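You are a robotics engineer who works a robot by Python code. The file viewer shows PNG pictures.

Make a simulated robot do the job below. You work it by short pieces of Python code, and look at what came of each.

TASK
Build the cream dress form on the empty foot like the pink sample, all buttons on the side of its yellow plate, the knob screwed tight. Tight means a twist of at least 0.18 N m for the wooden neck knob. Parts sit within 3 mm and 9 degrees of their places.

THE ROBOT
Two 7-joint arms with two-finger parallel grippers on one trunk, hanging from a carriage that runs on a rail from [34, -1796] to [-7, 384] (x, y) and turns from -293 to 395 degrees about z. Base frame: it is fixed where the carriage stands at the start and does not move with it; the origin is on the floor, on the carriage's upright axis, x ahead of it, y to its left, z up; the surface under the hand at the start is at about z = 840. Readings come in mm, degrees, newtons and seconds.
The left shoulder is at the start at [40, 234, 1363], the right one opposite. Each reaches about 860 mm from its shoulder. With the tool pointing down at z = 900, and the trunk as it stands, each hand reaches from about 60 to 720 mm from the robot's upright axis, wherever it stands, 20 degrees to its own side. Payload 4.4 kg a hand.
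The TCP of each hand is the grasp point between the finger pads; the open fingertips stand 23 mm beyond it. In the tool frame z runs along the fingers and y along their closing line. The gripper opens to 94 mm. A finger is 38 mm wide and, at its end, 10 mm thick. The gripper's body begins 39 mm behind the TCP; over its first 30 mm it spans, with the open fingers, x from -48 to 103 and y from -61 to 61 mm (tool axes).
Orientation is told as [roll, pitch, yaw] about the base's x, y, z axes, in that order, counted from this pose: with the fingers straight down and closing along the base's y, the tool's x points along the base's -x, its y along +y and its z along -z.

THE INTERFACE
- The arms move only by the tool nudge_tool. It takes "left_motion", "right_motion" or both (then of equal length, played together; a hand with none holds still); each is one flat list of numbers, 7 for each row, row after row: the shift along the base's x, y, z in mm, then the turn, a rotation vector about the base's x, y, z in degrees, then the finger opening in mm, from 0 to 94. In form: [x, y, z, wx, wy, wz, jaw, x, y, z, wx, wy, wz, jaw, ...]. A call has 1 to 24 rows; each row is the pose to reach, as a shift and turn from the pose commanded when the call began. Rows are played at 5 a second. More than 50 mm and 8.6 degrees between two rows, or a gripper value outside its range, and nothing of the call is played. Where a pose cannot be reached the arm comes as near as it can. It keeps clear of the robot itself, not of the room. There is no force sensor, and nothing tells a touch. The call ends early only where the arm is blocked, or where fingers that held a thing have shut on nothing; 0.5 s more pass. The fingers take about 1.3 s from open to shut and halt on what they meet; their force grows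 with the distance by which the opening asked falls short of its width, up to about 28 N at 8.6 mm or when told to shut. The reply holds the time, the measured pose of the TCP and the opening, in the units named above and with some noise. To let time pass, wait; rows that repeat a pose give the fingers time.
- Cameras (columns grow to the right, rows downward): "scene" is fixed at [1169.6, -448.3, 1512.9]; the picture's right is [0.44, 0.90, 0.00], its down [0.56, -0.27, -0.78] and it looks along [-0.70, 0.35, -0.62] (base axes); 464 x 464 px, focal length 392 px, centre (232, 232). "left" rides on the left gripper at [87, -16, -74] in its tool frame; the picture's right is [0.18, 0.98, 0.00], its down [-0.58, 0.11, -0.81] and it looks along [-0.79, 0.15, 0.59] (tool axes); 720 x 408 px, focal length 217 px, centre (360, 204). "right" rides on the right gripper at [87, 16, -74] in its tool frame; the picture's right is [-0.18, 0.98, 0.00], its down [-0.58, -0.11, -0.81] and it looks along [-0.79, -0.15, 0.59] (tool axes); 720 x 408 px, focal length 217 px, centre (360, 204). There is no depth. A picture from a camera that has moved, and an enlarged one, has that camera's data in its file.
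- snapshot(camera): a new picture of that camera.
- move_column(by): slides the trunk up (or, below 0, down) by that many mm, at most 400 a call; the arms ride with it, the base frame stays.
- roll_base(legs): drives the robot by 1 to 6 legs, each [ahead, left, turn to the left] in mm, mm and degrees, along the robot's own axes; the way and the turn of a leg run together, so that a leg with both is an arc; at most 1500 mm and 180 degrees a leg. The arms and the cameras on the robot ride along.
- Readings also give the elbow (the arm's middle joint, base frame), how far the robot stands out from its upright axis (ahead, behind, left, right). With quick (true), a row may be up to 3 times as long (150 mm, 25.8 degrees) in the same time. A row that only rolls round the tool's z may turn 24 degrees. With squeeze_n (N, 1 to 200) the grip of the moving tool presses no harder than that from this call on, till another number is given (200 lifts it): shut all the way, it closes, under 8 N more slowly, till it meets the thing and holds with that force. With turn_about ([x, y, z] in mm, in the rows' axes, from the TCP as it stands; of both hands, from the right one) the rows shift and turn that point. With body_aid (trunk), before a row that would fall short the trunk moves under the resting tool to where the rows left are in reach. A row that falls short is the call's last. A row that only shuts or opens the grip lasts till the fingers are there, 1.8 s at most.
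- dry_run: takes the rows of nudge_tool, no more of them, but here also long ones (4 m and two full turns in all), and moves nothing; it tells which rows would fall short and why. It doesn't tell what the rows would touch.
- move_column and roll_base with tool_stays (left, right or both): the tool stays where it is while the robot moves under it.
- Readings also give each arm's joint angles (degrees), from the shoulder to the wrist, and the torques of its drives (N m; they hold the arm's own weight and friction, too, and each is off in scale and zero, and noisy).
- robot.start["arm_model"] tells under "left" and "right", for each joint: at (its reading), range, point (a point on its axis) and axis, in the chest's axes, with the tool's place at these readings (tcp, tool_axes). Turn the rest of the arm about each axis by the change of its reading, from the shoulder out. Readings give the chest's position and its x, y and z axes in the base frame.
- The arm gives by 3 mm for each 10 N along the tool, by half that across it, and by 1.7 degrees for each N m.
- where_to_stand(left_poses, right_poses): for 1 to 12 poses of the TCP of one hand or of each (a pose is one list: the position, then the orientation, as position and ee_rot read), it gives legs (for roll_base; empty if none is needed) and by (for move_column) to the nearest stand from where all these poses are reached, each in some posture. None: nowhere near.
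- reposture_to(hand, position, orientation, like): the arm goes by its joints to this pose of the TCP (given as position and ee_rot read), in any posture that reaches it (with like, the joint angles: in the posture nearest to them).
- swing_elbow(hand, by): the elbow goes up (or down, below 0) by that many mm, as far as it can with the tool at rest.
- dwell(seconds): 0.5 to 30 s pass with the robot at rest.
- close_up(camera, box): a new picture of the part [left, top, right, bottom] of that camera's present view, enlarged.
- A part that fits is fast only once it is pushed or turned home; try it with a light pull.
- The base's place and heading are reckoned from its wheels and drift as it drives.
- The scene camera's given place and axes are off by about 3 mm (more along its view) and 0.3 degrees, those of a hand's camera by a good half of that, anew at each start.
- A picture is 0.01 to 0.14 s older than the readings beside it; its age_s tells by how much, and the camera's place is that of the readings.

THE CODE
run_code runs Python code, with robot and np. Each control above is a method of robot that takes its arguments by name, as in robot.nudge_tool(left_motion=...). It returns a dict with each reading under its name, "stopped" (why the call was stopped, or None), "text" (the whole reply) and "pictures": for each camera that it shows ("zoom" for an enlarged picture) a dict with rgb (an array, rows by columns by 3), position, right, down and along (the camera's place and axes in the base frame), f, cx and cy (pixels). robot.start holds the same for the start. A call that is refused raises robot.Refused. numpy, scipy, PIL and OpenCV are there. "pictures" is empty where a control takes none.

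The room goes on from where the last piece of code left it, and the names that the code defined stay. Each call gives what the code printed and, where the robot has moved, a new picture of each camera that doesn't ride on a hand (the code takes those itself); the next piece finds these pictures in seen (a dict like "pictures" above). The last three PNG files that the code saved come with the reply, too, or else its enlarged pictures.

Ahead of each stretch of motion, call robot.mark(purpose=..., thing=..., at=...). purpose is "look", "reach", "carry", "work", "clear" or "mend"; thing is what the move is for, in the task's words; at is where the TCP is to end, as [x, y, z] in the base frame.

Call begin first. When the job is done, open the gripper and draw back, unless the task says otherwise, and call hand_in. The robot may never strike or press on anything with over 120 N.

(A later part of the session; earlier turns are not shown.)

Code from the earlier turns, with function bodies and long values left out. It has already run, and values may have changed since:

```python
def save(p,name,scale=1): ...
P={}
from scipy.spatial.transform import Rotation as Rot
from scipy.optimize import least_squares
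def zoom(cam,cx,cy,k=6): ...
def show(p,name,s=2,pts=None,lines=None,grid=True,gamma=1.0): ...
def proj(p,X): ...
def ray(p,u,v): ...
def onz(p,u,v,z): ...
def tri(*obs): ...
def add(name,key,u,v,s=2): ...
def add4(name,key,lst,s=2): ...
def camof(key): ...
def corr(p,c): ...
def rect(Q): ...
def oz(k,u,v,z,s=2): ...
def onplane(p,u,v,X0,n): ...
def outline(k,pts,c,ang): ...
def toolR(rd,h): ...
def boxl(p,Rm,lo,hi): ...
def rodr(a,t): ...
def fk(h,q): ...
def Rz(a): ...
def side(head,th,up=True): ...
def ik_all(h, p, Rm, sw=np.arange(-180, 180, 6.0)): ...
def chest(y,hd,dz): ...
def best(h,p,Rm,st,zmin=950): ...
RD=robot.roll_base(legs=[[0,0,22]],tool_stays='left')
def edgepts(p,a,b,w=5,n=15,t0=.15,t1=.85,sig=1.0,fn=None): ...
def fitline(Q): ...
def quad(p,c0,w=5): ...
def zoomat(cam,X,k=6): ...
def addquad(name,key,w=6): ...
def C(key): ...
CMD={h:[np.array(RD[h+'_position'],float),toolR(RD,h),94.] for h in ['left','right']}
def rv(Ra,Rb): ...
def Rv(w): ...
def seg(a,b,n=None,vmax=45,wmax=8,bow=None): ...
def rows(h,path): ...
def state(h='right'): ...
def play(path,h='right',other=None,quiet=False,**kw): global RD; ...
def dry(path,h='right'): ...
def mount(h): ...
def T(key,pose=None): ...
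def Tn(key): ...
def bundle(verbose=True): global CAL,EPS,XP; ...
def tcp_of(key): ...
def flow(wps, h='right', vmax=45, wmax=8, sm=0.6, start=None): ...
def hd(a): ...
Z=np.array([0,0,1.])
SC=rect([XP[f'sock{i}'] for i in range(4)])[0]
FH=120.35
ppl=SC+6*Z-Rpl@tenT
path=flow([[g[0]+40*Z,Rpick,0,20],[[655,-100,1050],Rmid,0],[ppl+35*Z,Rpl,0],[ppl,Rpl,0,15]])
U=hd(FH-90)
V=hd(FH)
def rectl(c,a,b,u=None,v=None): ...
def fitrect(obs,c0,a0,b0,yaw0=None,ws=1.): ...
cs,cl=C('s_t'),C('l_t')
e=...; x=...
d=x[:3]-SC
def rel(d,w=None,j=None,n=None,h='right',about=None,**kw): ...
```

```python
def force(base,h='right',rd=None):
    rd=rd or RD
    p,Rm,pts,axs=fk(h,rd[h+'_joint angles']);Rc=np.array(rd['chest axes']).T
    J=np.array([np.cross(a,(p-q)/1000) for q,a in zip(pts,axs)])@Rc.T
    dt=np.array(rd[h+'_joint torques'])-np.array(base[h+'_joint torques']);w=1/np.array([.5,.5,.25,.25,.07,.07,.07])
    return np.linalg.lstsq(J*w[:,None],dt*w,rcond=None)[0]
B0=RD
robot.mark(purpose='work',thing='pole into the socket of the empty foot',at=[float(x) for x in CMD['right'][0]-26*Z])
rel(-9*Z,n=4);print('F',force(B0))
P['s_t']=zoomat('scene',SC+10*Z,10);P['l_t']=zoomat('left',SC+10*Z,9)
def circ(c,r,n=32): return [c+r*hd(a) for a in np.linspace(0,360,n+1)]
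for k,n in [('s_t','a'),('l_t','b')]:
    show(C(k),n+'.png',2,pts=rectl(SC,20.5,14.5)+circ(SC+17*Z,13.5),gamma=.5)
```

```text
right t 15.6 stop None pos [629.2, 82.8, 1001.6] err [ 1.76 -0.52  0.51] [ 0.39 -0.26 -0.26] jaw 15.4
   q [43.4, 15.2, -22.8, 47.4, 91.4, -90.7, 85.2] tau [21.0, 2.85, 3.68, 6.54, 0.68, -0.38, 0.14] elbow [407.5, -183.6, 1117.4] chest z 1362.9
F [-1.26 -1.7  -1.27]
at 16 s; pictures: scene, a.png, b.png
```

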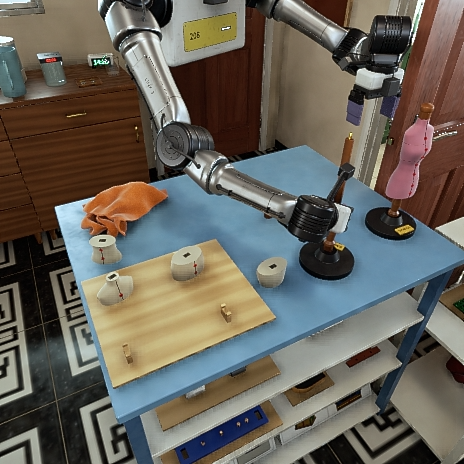

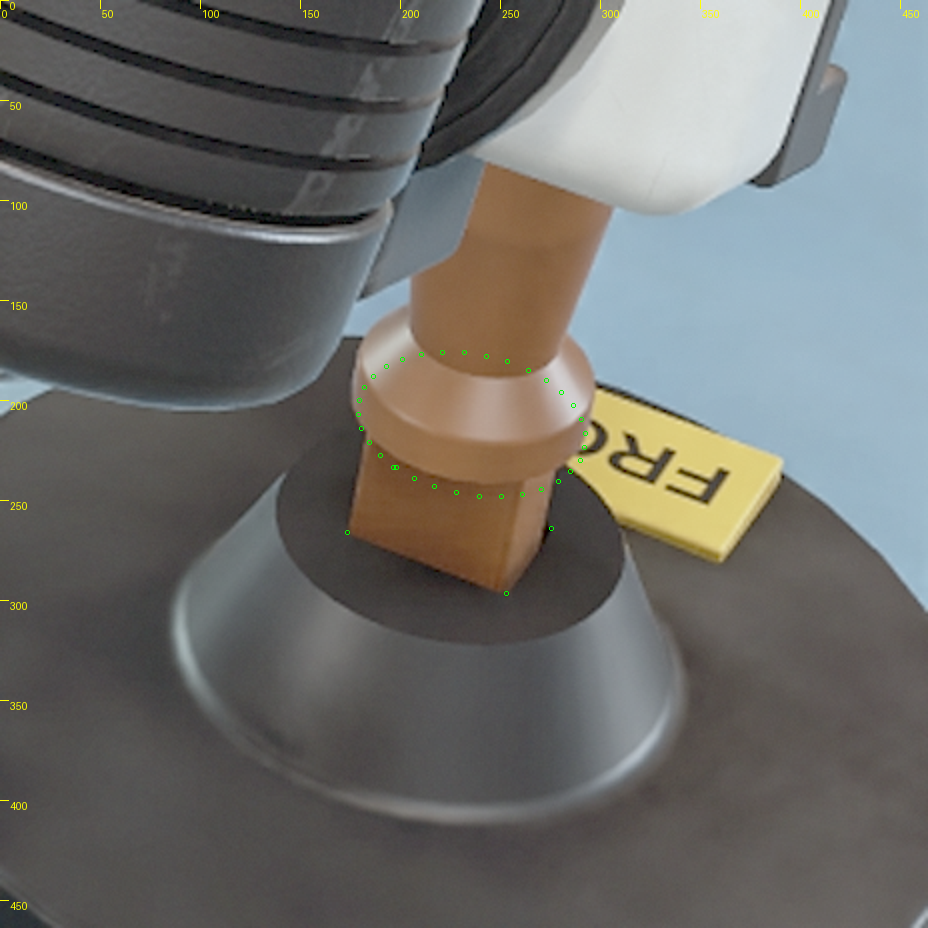

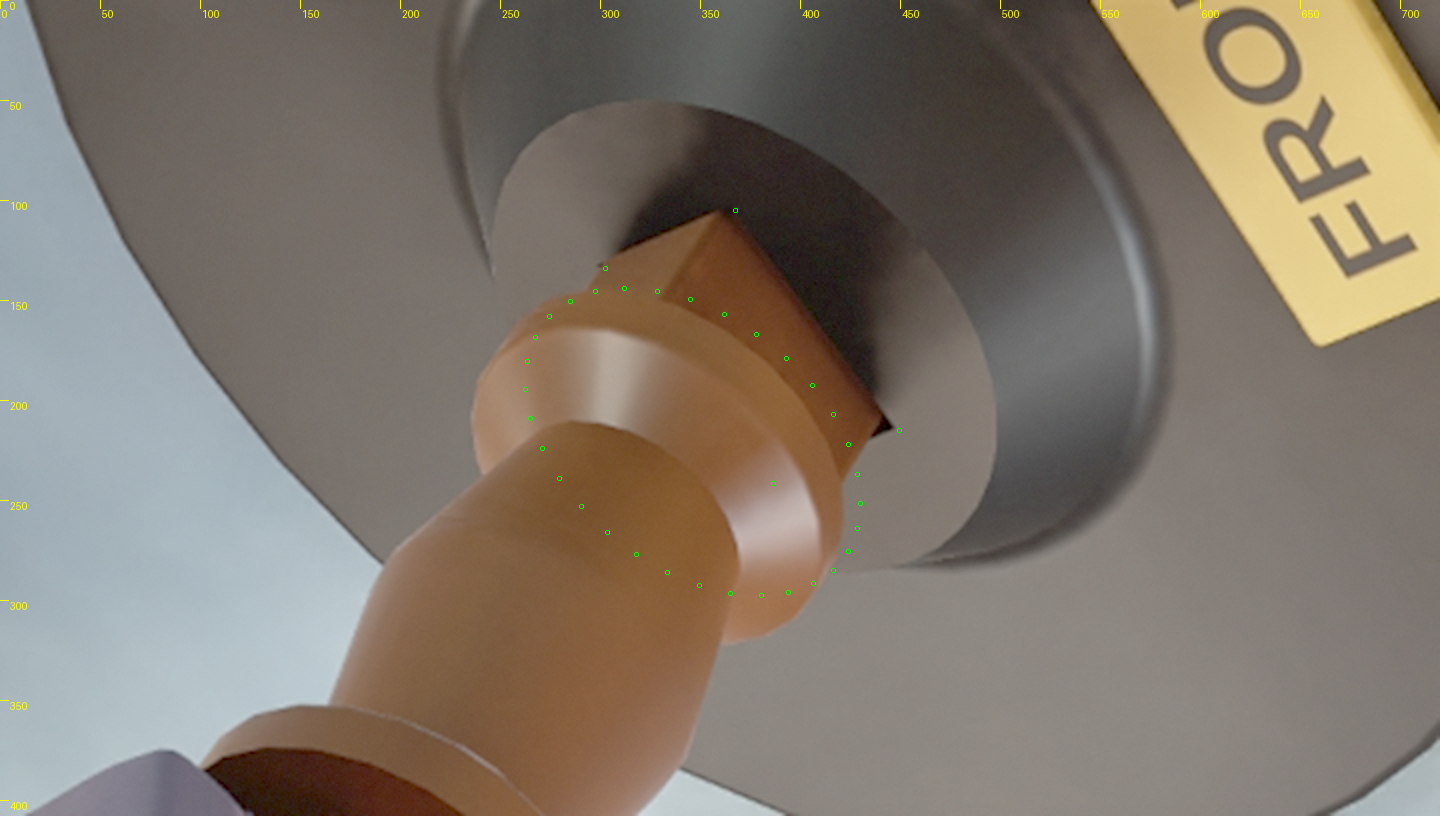

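```python
a=CMD['right'];p1=a[0]+.8*U+.3*V
play(flow([[p1-4*Z,a[1],0,4],[p1-22*Z,a[1],0,4]]));print('F',force(B0))
P['s_t']=zoomat('scene',SC+10*Z,10);P['l_t']=zoomat('left',SC+10*Z,9)
for k,n in [('s_t','a'),('l_t','b')]:
    show(C(k),n+'.png',2,pts=circ(SC,13.5),gamma=.5)
```

```text
right t 17.0 stop None pos [630.6, 84.2, 982.1] err [2.62 0.22 3.01] [ 0.05  0.32 -0.21] jaw 15.4
   q [44.9, 13.7, -23.2, 40.6, 90.8, -90.5, 81.0] tau [20.91, 2.54, 2.51, 5.83, 0.05, 0.43, -0.18] elbow [411.3, -168.9, 1121.9] chest z 1363.1
F [ 1.97  1.43 -6.23]
at 17 s; pictures: scene, a.png, b.png
```

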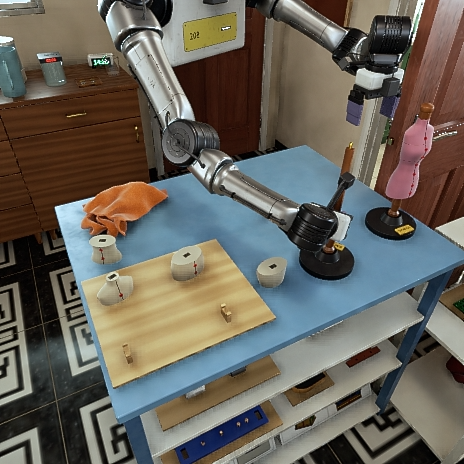

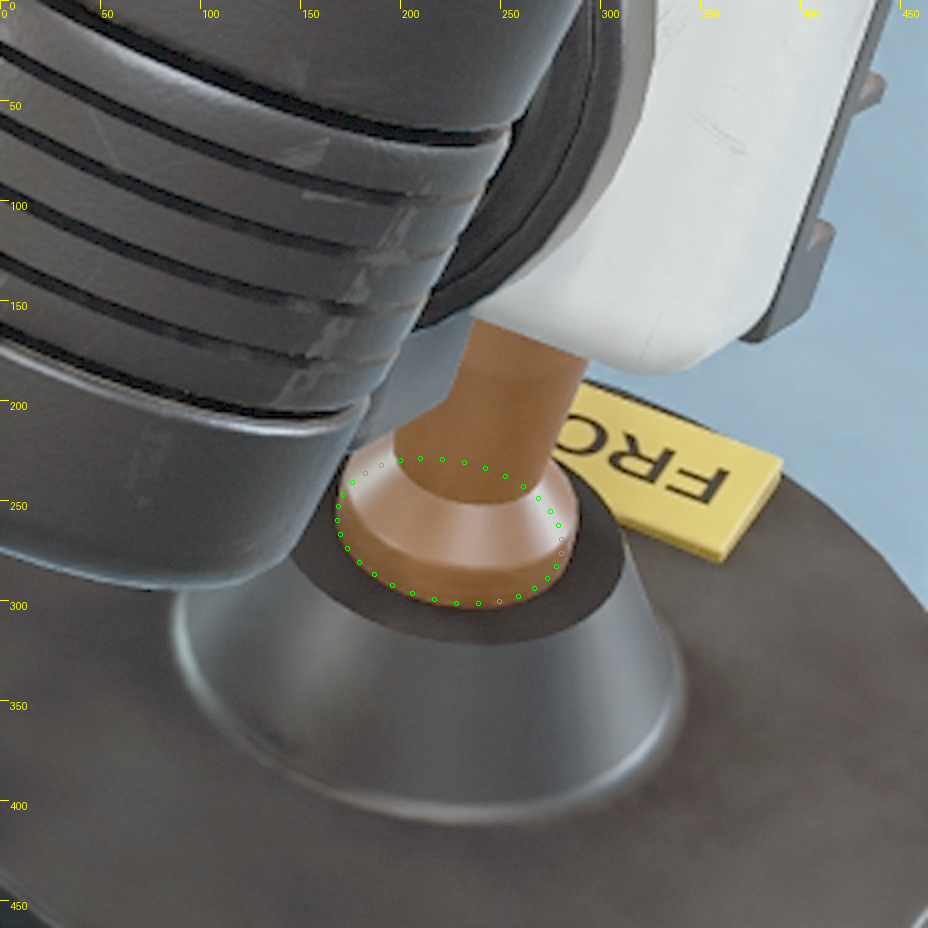

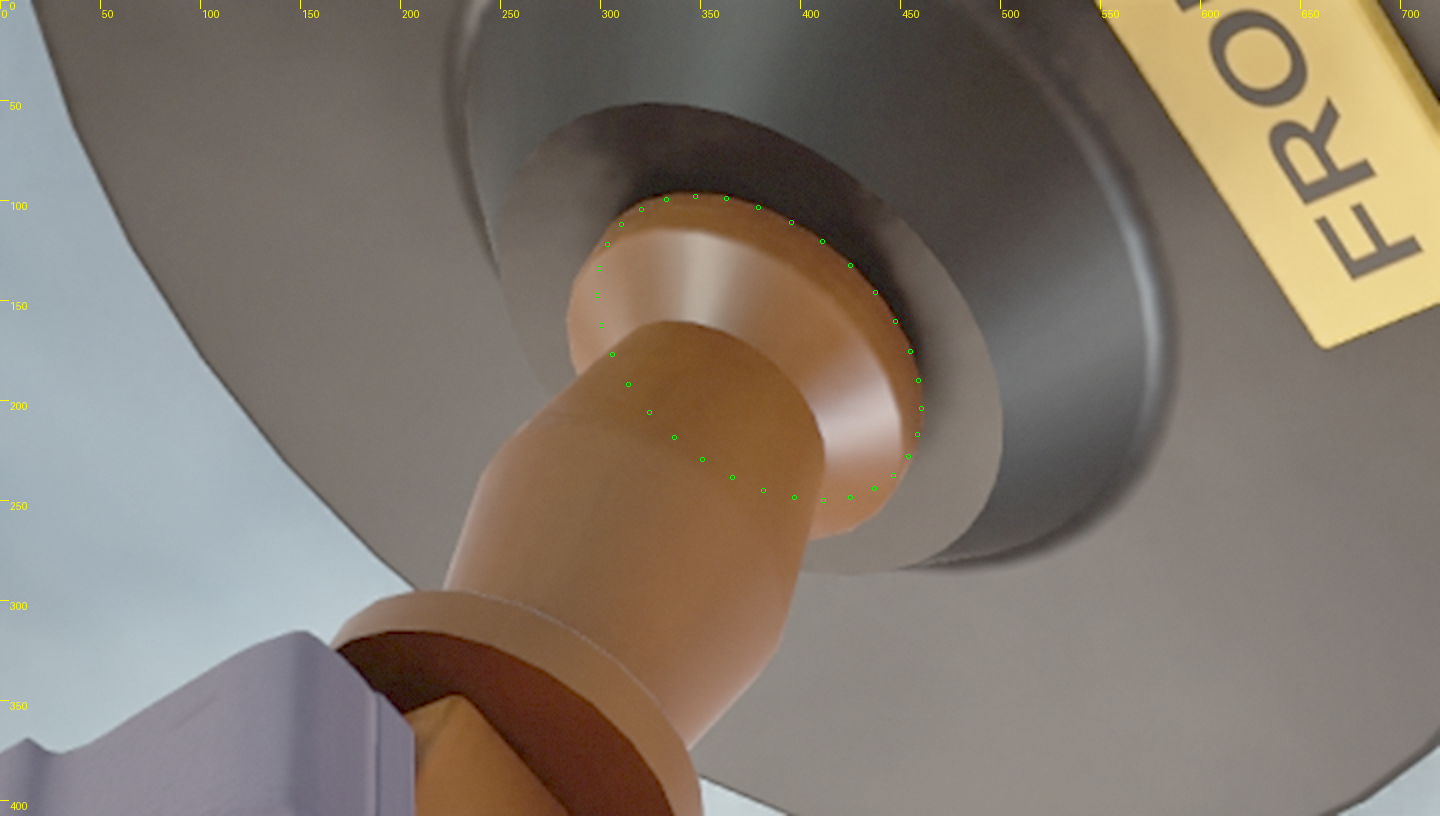

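```python
rel(-7*Z-.4*U,n=2);print('F',force(B0))
P['s_t0']=zoomat('scene',SC+10*Z,10)
rel(14*Z,n=3);print('F',force(B0))
P['s_t']=zoomat('scene',SC+10*Z,10)
for k,n in [('s_t0','a'),('s_t','b')]:
    show(C(k),n+'.png',2,pts=circ(SC,13.5),gamma=.5)
```

```text
right t 17.9 stop None pos [633.2, 84.8, 982.2] err [ 5.57  1.02 10.11] [0.32 0.85 0.02] jaw 15.5
   q [45.6, 13.3, -23.2, 38.9, 90.9, -91.0, 80.3] tau [10.88, 3.75, -0.31, 1.51, -2.55, 2.2, -0.48] elbow [413.2, -165.5, 1126.3] chest z 1361.9
F [  8.28   5.44 -26.03]
right t 18.8 stop None pos [627.4, 83.8, 985.4] err [-0.23  0.02 -0.69] [ 0.19 -0.13 -0.3 ] jaw 15.4
   q [44.1, 14.2, -22.8, 43.1, 90.6, -90.4, 82.2] tau [22.28, 2.9, 3.88, 6.81, 0.87, -0.34, 0.01] elbow [409.0, -172.9, 1121.3] chest z 1363.0
F [-0.9  -1.63  0.14]
at 19 s; pictures: scene, a.png, b.png
```

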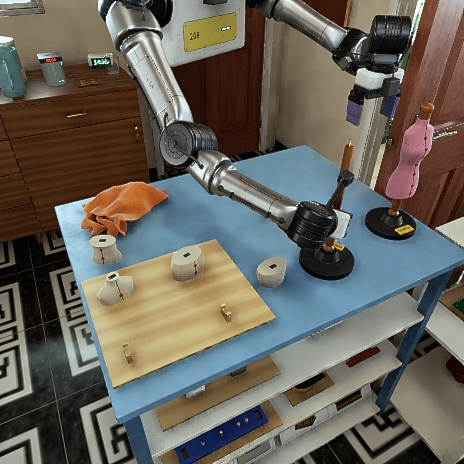

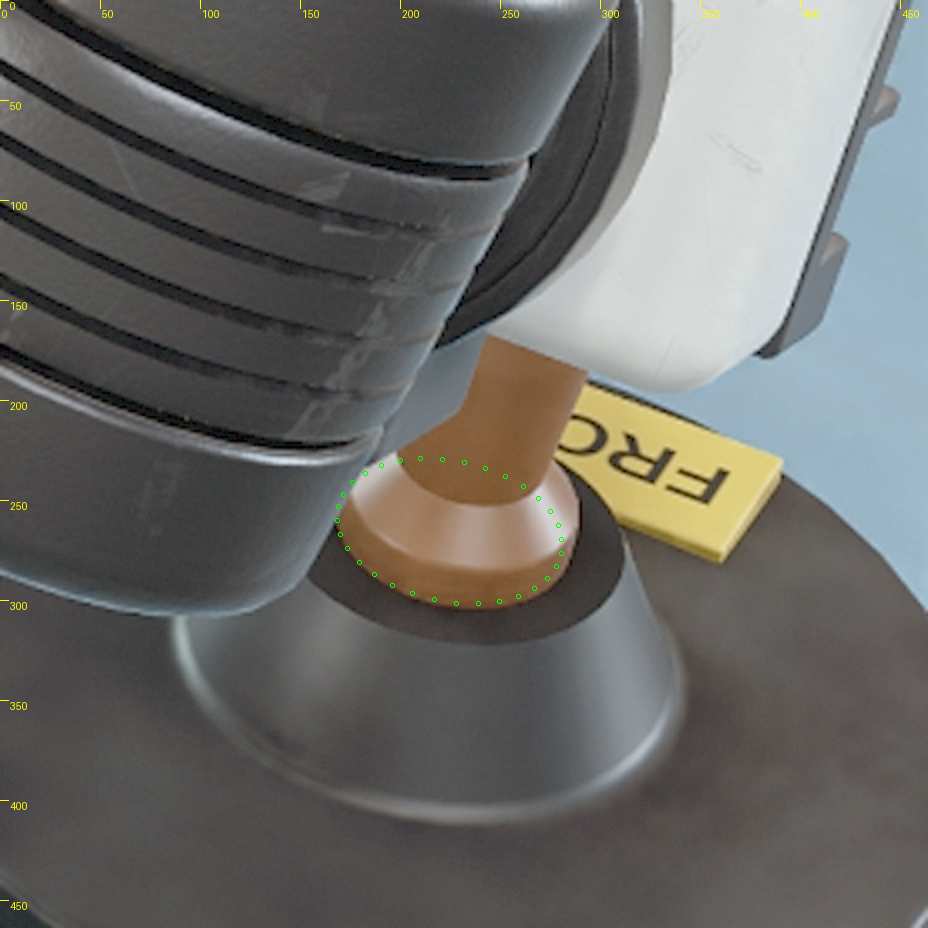

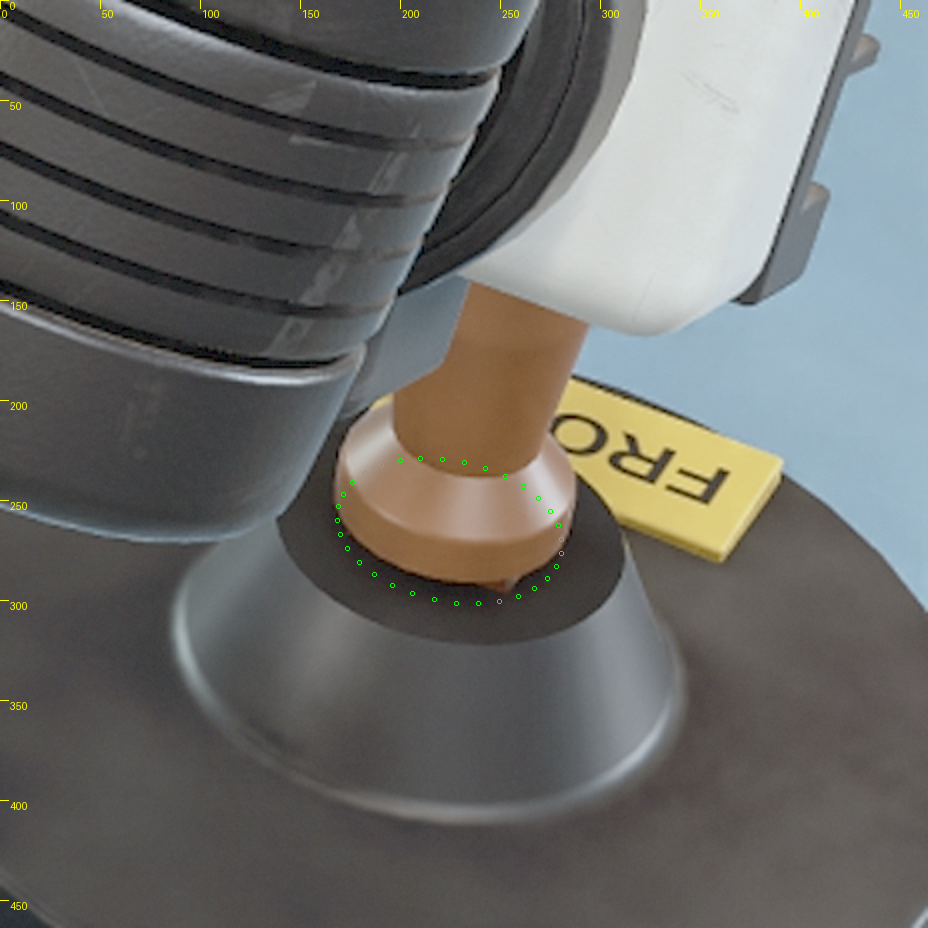

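```python
a=CMD['right'];Rm=a[1]
play(flow([[[628.6,84.4,995],Rm,0,9],[[628.6,84.4,1011],Rm,0,9]]));print('F',force(B0))
P['s_t0']=zoomat('scene',SC+10*Z,10);P['l_t']=zoomat('left',SC+10*Z,9)
for k,n in [('s_t0','a'),('l_t','b')]:
    show(C(k),n+'.png',2,pts=rectl(SC,20.5,14.5)+rectl(SC+4*Z,20,14),gamma=.5)
```

```text
right t 19.8 stop None pos [630.5, 83.9, 1011.8] err [ 1.9 -0.5  0.8] [-0.07 -0.09 -0.34] jaw 15.4
   q [43.6, 15.3, -22.3, 48.9, 90.8, -91.3, 87.3] tau [22.16, 2.63, 4.1, 7.38, 0.99, -0.11, -0.02] elbow [409.9, -181.8, 1117.0] chest z 1363.2
F [-0.04 -0.42  0.42]
at 20 s; pictures: scene, a.png, b.png
```

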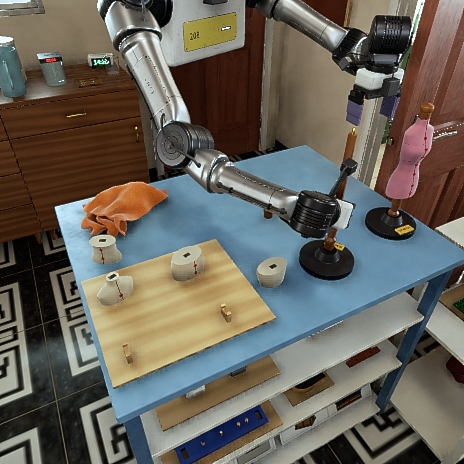

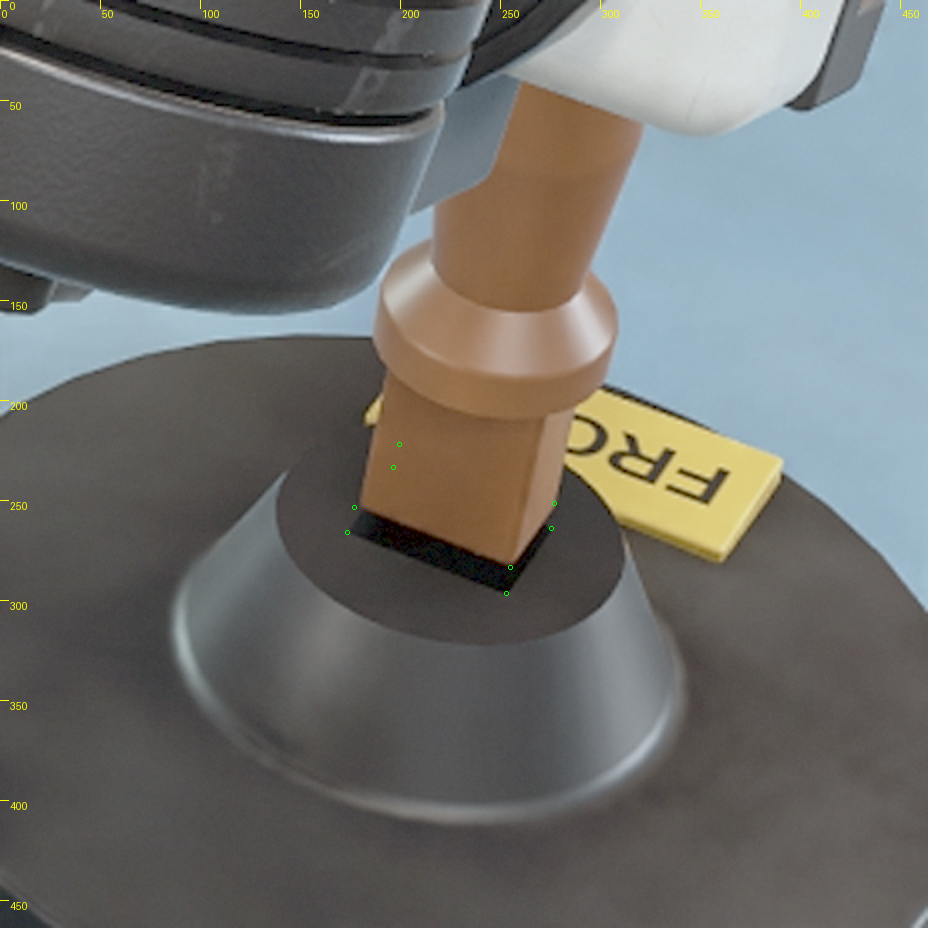

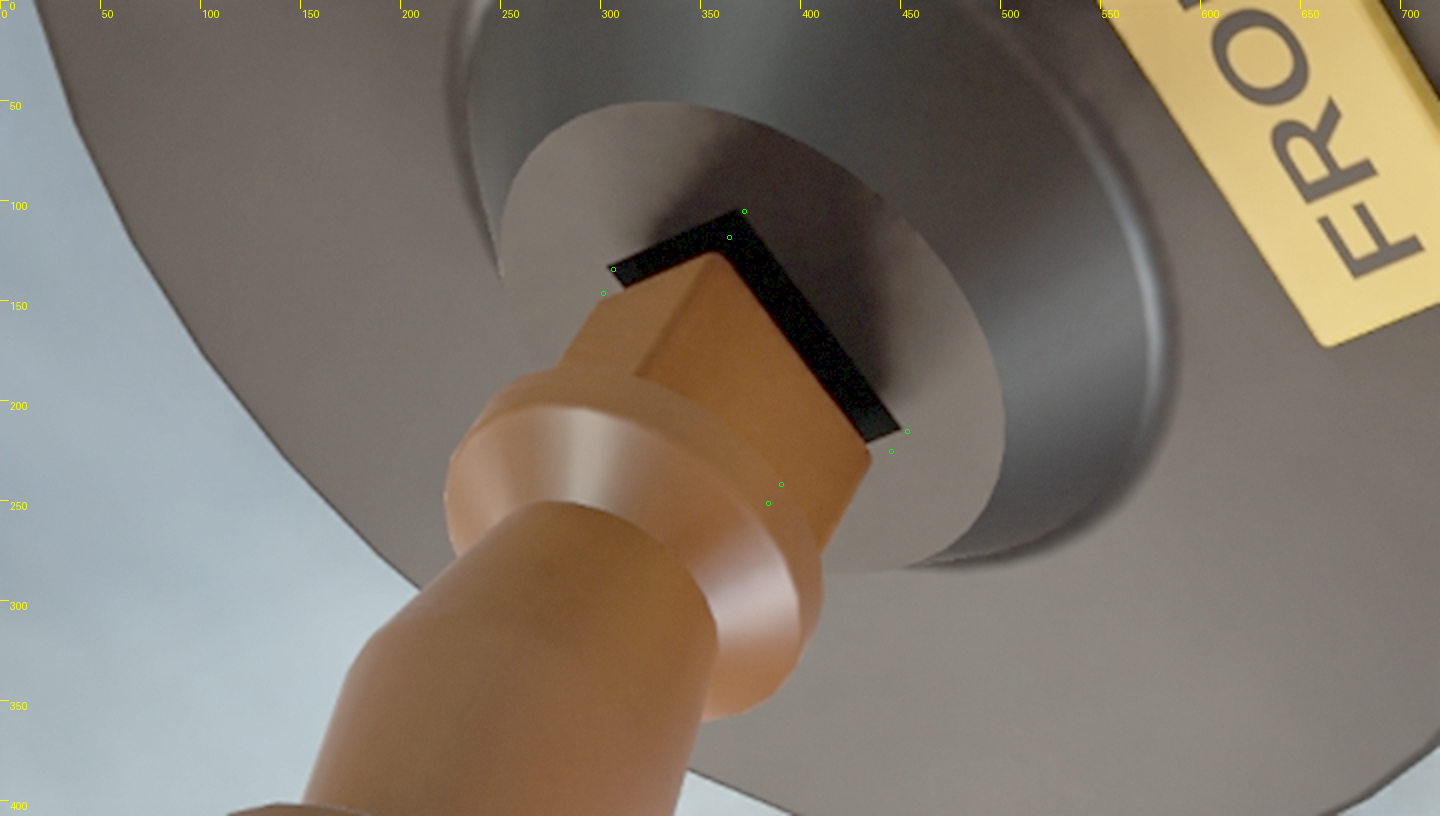

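```python
play(flow([[[628.2,84.7,1006],Rm,0,4],[[628.2,84.7,998],Rm,0,4],[[628.0,84.5,983],Rm,0,5]]));F=force(B0);print('F',F)
if F[2]>-10:
    play(flow([[[622.0,83.0,968],Rm,0,5]]));print('F',force(B0))
    P['s_t0']=zoomat('scene',SC+10*Z,10)
    play(flow([[[628.0,84.5,981],Rm,0,5],[[628.6,84.6,984],Rm,0,2]]));print('F',force(B0))
P['s_t']=zoomat('scene',SC+10*Z,10)
for k,n in [('s_t0','a'),('s_t','b')]:
    show(C(k),n+'.png',2,pts=circ(SC,13.5),gamma=.5)
```

```text
right t 21.8 stop None pos [628.5, 84.4, 983.4] err [ 0.5 -0.1  0.4] [ 0.19 -0.13 -0.1 ] jaw 15.4
   q [44.1, 13.9, -22.5, 42.5, 90.2, -90.4, 81.6] tau [22.74, 2.15, 3.04, 7.09, 0.78, -0.35, 0.12] elbow [409.7, -172.8, 1119.5] chest z 1363.2
F [-1.63 -0.31 -0.64]
right t 22.8 stop None pos [628.7, 84.7, 977.5] err [6.7 1.7 9.5] [ 0.9   0.24 -0.1 ] jaw 16.1
   q [43.9, 13.6, -22.2, 41.3, 90.5, -90.5, 80.5] tau [8.4, 2.81, -1.12, 0.2, -2.77, 0.76, -0.31] elbow [408.3, -171.9, 1119.6] chest z 1362.4
F [  0.67   1.93 -26.07]
right t 24.1 stop None pos [630.4, 84.5, 983.5] err [ 1.8 -0.1 -0.5] [ 0.04  0.12 -0.17] jaw 15.2
   q [44.4, 13.6, -22.3, 42.0, 89.9, -90.7, 81.8] tau [23.52, 2.61, 3.64, 6.95, 0.82, -0.08, -0.11] elbow [410.9, -171.2, 1122.2] chest z 1362.7
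F [ 0.36 -0.43 -0.29]
at 24 s; pictures: scene, a.png, b.png
```

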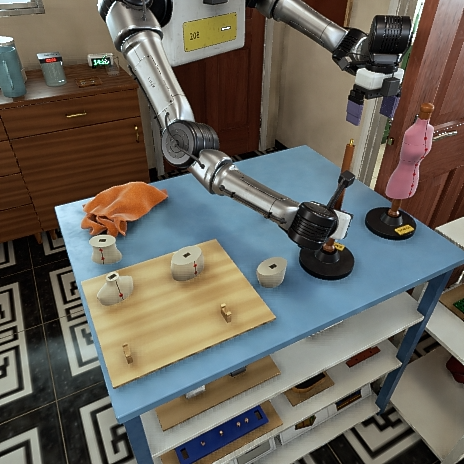

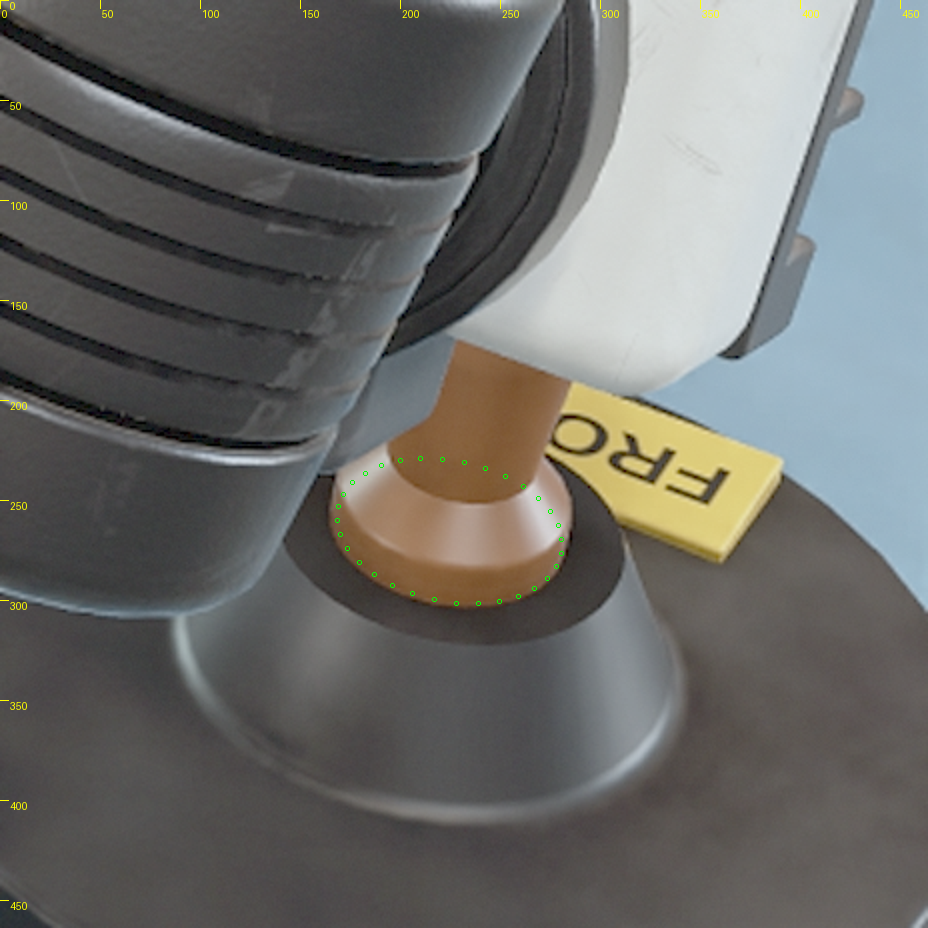

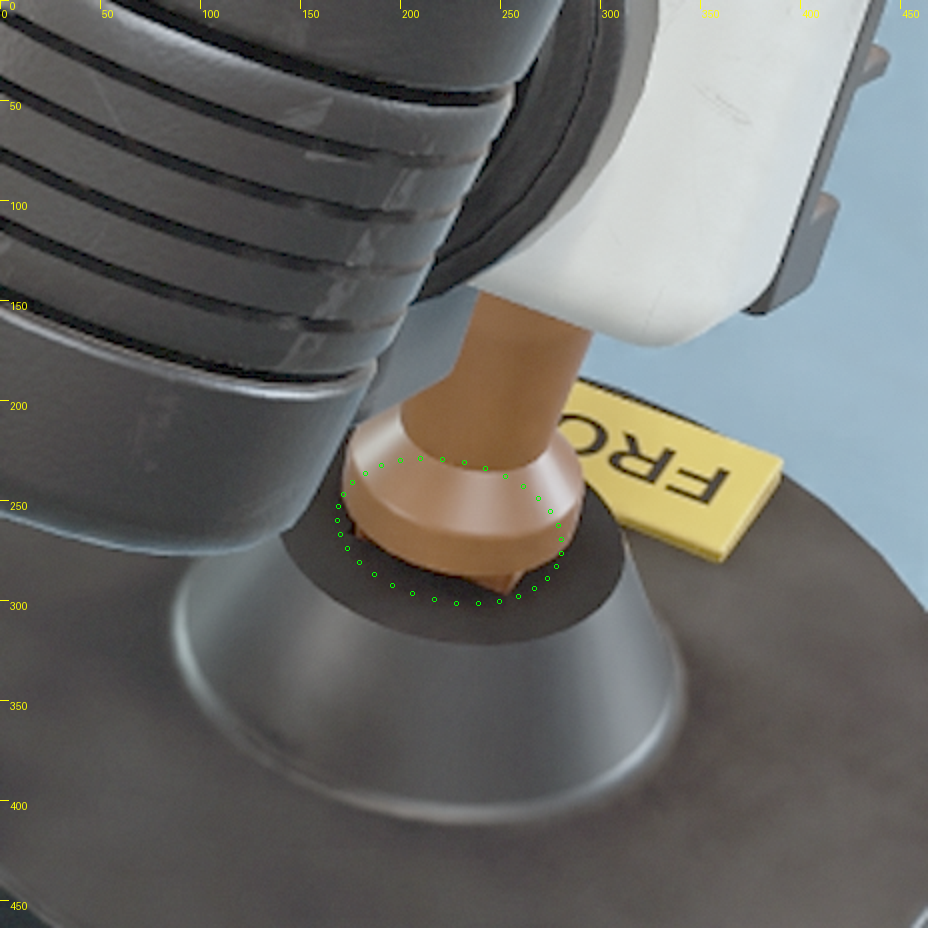

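```python
play(flow([[[627.6,84.4,976],Rm,0,4]]));print('F',force(B0))
robot.mark(purpose='clear',thing='pole of the cream dress form',at=[float(x) for x in CMD['right'][0]-70*V+25*Z])
a=CMD['right']
play([[a[0]+[.5,0,1.5],Rm,40]]+flow([[a[0]-70*V+25*Z,Rm,70,25]],start=[a[0]+[.5,0,1.5],Rm,40]))
P['s_t']=zoomat('scene',SC+10*Z,10);show(C('s_t'),'c.png',2,pts=circ(SC,13.5),gamma=.5)
P['l_top']=zoomat('left',SC+270*Z,6);P['s_top']=zoomat('scene',SC+270*Z,8)
for k,n in [('s_top','a'),('l_top','b')]:
    show(C(k),n+'.png',2,pts=rectl(SC+273.4*Z,16,10)+[SC+287.2*Z],gamma=.8)
```

```text
right t 25.0 stop None pos [628.7, 84.3, 978.6] err [ 1.1 -0.1  2.6] [ 0.3   0.27 -0.07] jaw 15.2
   q [44.5, 13.3, -22.2, 40.5, 90.0, -90.7, 80.5] tau [19.1, 3.61, 2.64, 5.7, -0.14, 0.29, -0.16] elbow [412.0, -167.2, 1120.7] chest z 1362.9
F [ 1.49 -0.17 -6.91]
right t 26.3 stop None pos [663.7, 23.4, 999.9] err [ 0.73 -0.59 -1.1 ] [ 0.06 -0.11 -0.22] jaw 70.4
   q [48.6, 17.8, -20.6, 34.9, 90.6, -96.5, 76.8] tau [22.79, 2.99, 2.86, 7.22, 0.74, -0.18, 0.02] elbow [434.9, -190.5, 1147.0] chest z 1362.7
at 26 s; pictures: scene, c.png, a.png, b.png
```

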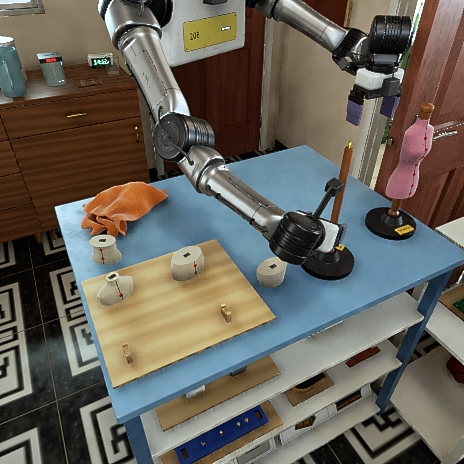

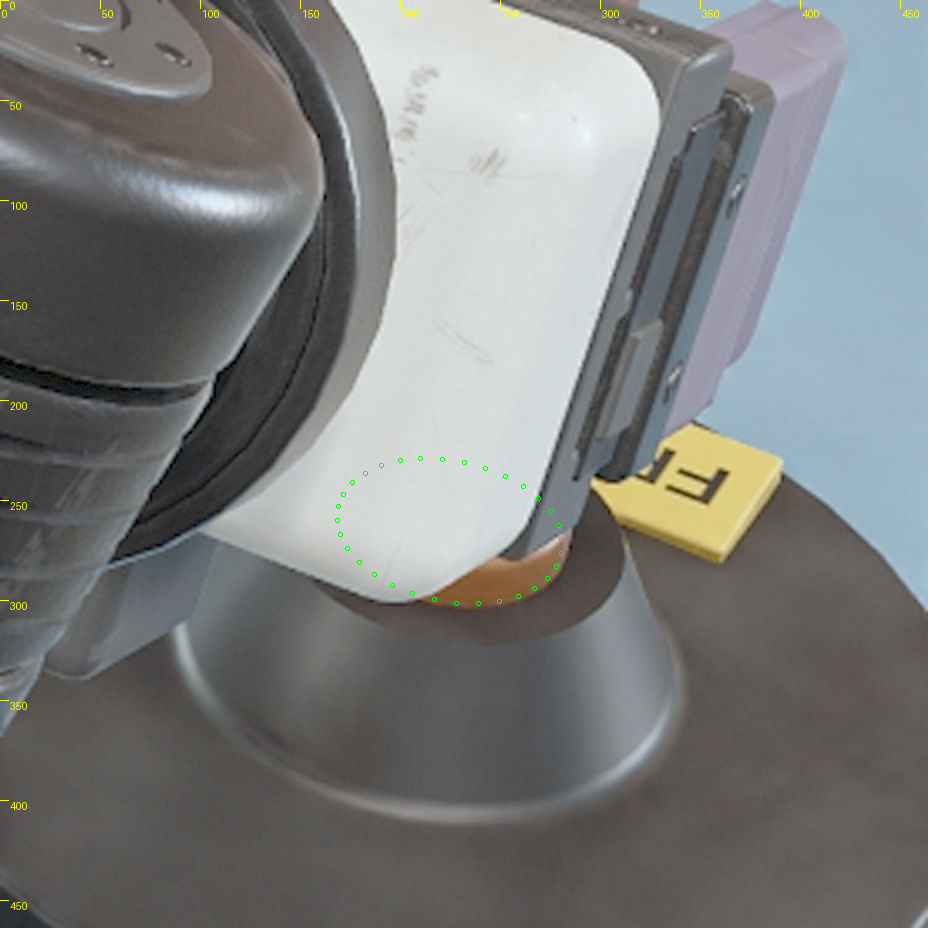

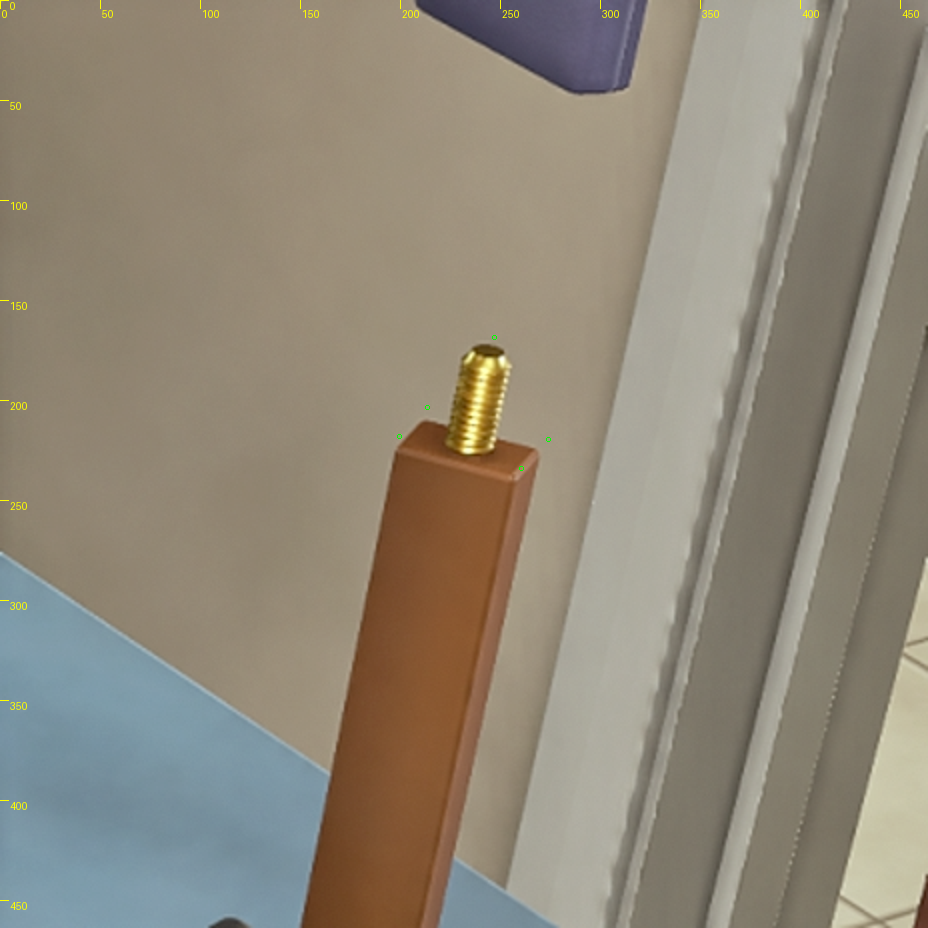

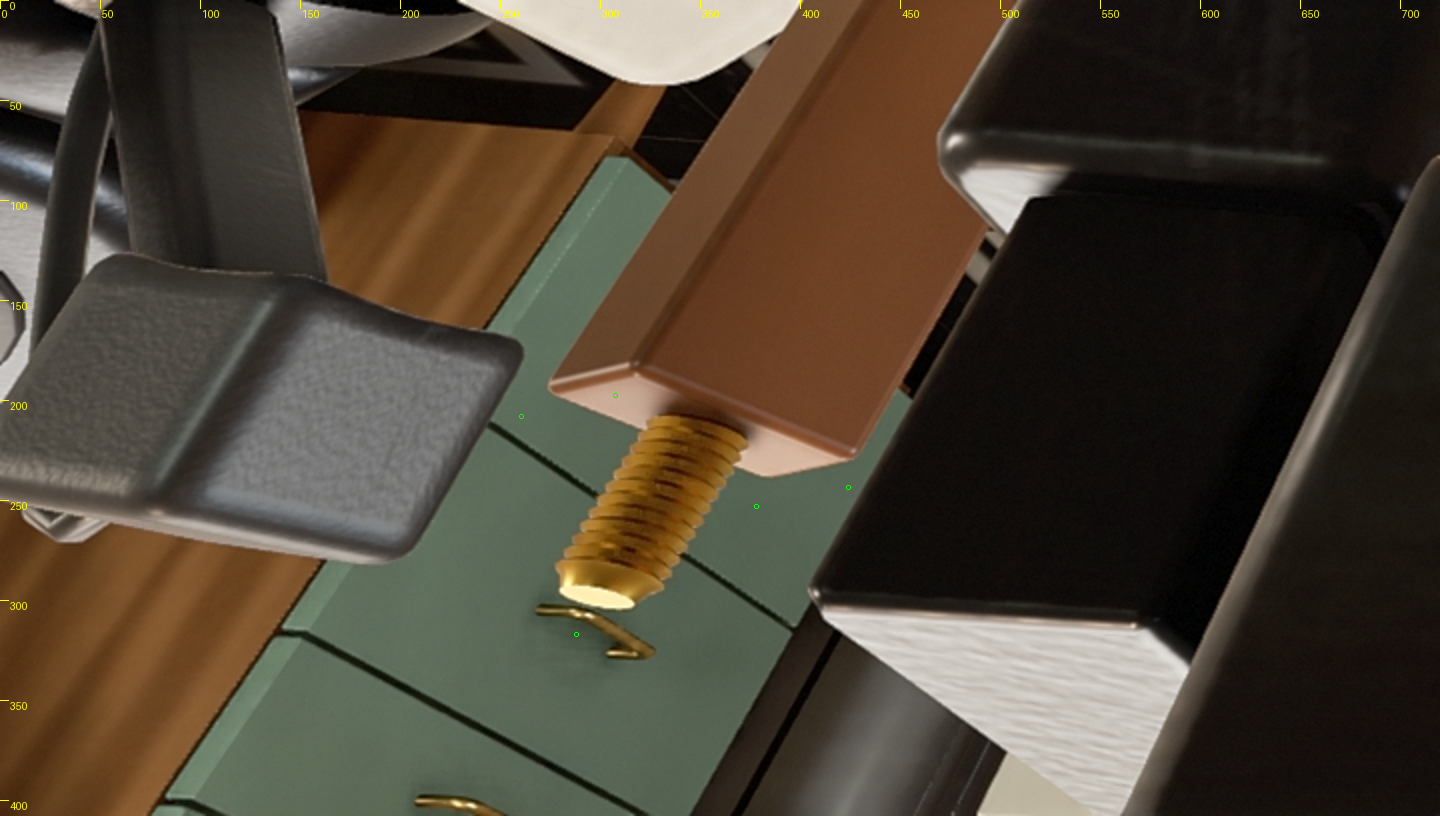

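```python
TIP,e=tri((C('s_top'),489/2,350/2),(C('l_top'),597/2,597/2));print(TIP,e,TIP-SC)
P['s_topA']=P['s_top'];P['l_topA']=P['l_top']
def ikq(h,p,Rm,qref,sw=np.arange(-10,150,5.)):
    Rc=np.array(RD['chest axes']).T;c=np.array(RD['chest position'])
    o=ik_all(h,Rc.T@(np.array(p,float)-c),Rc.T@Rm,sw)
    if not o: return None
    b=min(o,key=lambda t:np.linalg.norm(t[0]-qref));return b[0],c+Rc@b[1],b[2],b[3]
def fkw(h,q):
    Rc=np.array(RD['chest axes']).T;c=np.array(RD['chest position']);p,Rm,pts,_=fk(h,q)
    return c+Rc@p,Rot.from_matrix(Rc@Rm).as_matrix(),c+pts@Rc.T
HC,_,ha,_,_=rect([XP[f'hip{i}'] for i in range(4)]);hh=111.45-180
Rh=side(hh,25);ph=HC-8.5*hd(hh);ph[2]=881.5
preh=ph+55*Z-15*hd(hh)
q0=np.array(RD['right_joint angles']);q1=ikq('right',preh,Rh,[30,25,-30,75,-30,-100,-70]);print(q1)
for t in np.linspace(0,1,9):
    p,Rm_,pts=fkw('right',q0+(q1[0]-q0)*t);print(p.round(),'z',Rm_[:,2],'x',Rm_[:,0],'wrist',pts[5].round(),'cam',(p+Rm_@[100,16,-80]).round())
```

```text
[ 623.01   93.09 1166.06] [0.03 0.03] [ -1.1    0.6  284.85]
(array([  16.87,   28.76,  -30.14,   84.9 ,  -28.93, -110.  ,  -76.45]), array([ 301.55, -310.42, 1049.09]), np.float64(45.0), np.float64(5.002993660135658))
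[ 664.   23. 1000.] z [-0.45  0.78 -0.42] x [-0.21  0.37  0.91] wrist [ 738. -104. 1069.] cam [ 693.    5. 1124.]
[645.  -9. 952.] z [-0.47  0.59 -0.65] x [-0.59  0.33  0.73] wrist [ 722. -104. 1058.] cam [ 634.  -11. 1081.]
[632. -48. 914.] z [-0.45  0.35 -0.82] x [-0.84  0.14  0.52] wrist [ 704. -104. 1048.] cam [ 588.  -47. 1036.]
[623. -90. 888.] z [-0.37  0.08 -0.92] x [-0.92 -0.16  0.36] wrist [ 683. -103. 1038.] cam [ 559.  -96. 1000.]
[ 618. -130.  875.] z [-0.26 -0.18 -0.95] x [-0.83 -0.47  0.31] wrist [ 660. -101. 1029.] cam [ 548. -149.  982.]
[ 615. -167.  875.] z [-0.12 -0.42 -0.9 ] x [-0.6  -0.69  0.4 ] wrist [ 634.  -99. 1021.] cam [ 551. -193.  984.]
[ 612. -196.  887.] z [ 0.04 -0.61 -0.79] x [-0.32 -0.75  0.57] wrist [ 605.  -97. 1014.] cam [ 561. -219. 1003.]
[ 606. -217.  908.] z [ 0.19 -0.76 -0.62] x [-0.06 -0.64  0.76] wrist [ 574.  -94. 1009.] cam [ 569. -223. 1031.]
[ 595. -229.  937.] z [ 0.33 -0.84 -0.42] x [ 0.15 -0.39  0.91] wrist [ 541.  -93. 1005.] cam [ 569. -207. 1061.]
at 26 s; pictures: none, as the robot has not moved
```

```python
preh=[ph+50*Z-14*hd(hh),side(hh,31),84]
q1=ikq('right',preh[0],preh[1],[20,22,-22,75,-35,-100,-75]);print(q1)
wps=[]
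for t in np.linspace(0,1,9)[1:-1]:
    p,Rm_,pts=fkw('right',q0+(q1[0]-q0)*t);p[2]=1000-45*t-12*np.sin(np.pi*t);wps.append([p,Rm_,70+14*t])
path=flow(wps+[preh],wmax=8.3);print(len(path))
def track(path,h='right',q=None,every=3):
    q=np.array(RD[h+'_joint angles']) if q is None else q
    for i,(p,Rm_,j) in enumerate(path):
        o=ikq(h,p,Rm_,q)
        if o is None: print(i,'none');continue
        if i%every==0 or i==len(path)-1 or np.abs(o[0]-q).max()>25: print(i,p.round(),o[0].round(),o[1].round(),o[2],round(o[3]))
        q=o[0]
Rp=side(FH-90,25);pp=np.array([TIP[0],TIP[1],0])-8.5*U+Z*(1166+8+32.5)
nxt=[[ph,Rh,84],[ph+45*Z,side(hh+10,25),84],[np.array([560,-60,1180.]),side(0,25),84],[pp+10*Z,Rp,84],[pp-221*Z,Rp,84]]
track(path+flow(nxt,start=preh))
dry(wps+[preh]+nxt)
```

```text
(array([  13.56,   23.7 ,  -19.57,   86.36,  -31.77, -105.31,  -82.86]), array([ 279.68, -291.74, 1032.1 ]), np.float64(35.0), np.float64(9.689037816036546))
24
0 [657.  15. 997.] [ 48.  20. -25.  40.  91. -97.  73.] [ 430. -204. 1143.] 35.0 18
3 [642. -12. 987.] [ 45.  26. -33.  52.  86. -96.  60.] [ 424. -241. 1139.] 45.0 19
6 [630. -45. 979.] [ 44.  30. -37.  62.  77. -99.  45.] [ 419. -269. 1138.] 50.0 16
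9 [622. -82. 971.] [ 45.  36. -47.  70.  71. -99.  30.] [ 420. -300. 1152.] 60.0 16
12 [ 617. -119.  965.] [ 47.  41. -57.  76.  64. -98.  15.] [ 424. -326. 1171.] 70.0 17
15 [ 614. -156.  960.] [  47.   44.  -63.   82.   53. -101.   -1.] [ 420. -342. 1176.] 75.0 14
18 [ 611. -188.  957.] [  51.   47.  -76.   86.   45. -102.  -14.] [ 425. -355. 1196.] 85.0 13
21 [ 603. -215.  949.] [  56.   48.  -90.   88.   37. -104.  -26.] [ 432. -354. 1208.] 95.0 11
24 [ 599. -239.  903.] [  59.   42. -109.   80.   32. -102.  -30.] [ 442. -322. 1200.] 110.0 13
27 [ 592. -205.  979.] [  68.   48. -115.  101.   20. -105.  -38.] [ 450. -354. 1249.] 110.0 10
30 [ 576. -131. 1081.] [  84.   50. -122.  121.   14. -104.  -49.] [ 465. -355. 1317.] 110.0 11
33 [ 567.  -53. 1174.] [  98.   48. -123.  131.   14.  -93.  -62.] [ 472. -345. 1383.] 110.0 13
36 [ 604.   57. 1206.] [ 101.   41. -119.  120.   15.  -68.  -74.] [ 485. -302. 1405.] 110.0 24
39 [ 616.   89. 1118.] [  89.   37. -119.  109.    3.  -59.  -71.] [ 494. -272. 1344.] 110.0 28
42 [616.  89. 986.] [  74.   32. -120.   94.  -12.  -56.  -62.] [ 482. -244. 1253.] 110.0 27
right hand would fall short: row 10 (row 10: the arm is stretched; short by 37.0 mm and 289.0 degrees; another posture of the arm reaches the last pose; with body_aid the robot looks for a place from which the rows are in reach)
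at 26 s; pictures: scene
```

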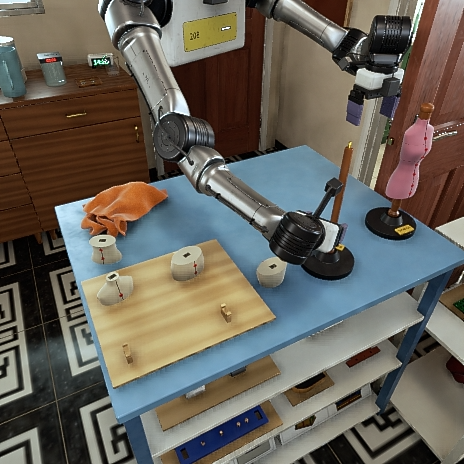

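```python
def rows(h,path):
    out=[];prev=np.zeros(3)
    for b in path:
        w=rv(b[1],CMD[h][1]);n=np.linalg.norm(w)
        if n>1e-6: w=min([w+360*k*w/n for k in (-1,0,1)],key=lambda c:np.linalg.norm(c-prev))
        prev=w;out+=[float(x) for x in [*(np.array(b[0])-CMD[h][0]),*w,b[2]]]
    return out
dry(wps+[preh]+nxt)
```

```text
every row is in reach
at 26 s; pictures: scene
```

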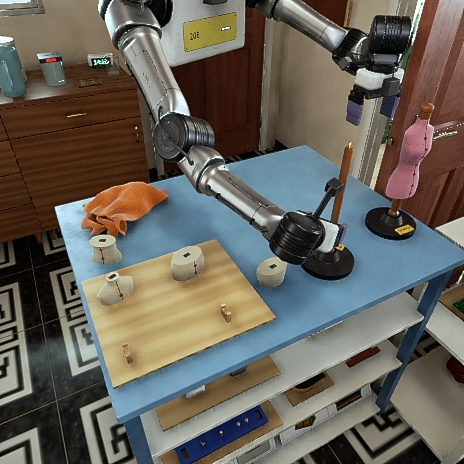

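```python
robot.mark(purpose='reach',thing='cream hip piece',at=[float(x) for x in ph])
r_=np.array(rows('right',path)).reshape(-1,7);print(np.linalg.norm(np.diff(r_[:,3:6],axis=0),axis=1).max())
try: play(path)
except robot.Refused as e:
    print(e);play(flow(wps+[preh],wmax=7))
P['r4']=robot.snapshot(camera='right')['pictures']['right'];show(C('r4'),'a.png',2,pts=[XP[f'hip{i}'] for i in range(4)])
P['r_hip4']=zoomat('right',HC,4);show(C('r_hip4'),'b.png',2,pts=[XP[f'hip{i}'] for i in range(4)])
P['s4']=zoomat('scene',HC+[-20,50,50],3);show(C('s4'),'c.png',2,pts=[XP[f'hip{i}'] for i in range(4)],gamma=.8)
```

```text
10.914124047288505
right t 31.5 stop None pos [595.8, -230.4, 929.6] err [ 0.33 -0.2  -1.9 ] [0.02 0.23 0.11] jaw 82.5
   q [50.5, 46.0, -89.6, 85.9, 24.8, -107.6, -38.7] tau [16.6, 6.17, 6.79, 2.97, -0.58, -0.76, 0.02] elbow [421.0, -351.9, 1184.7] chest z 1363.1
at 32 s; pictures: scene, a.png, b.png, c.png
```

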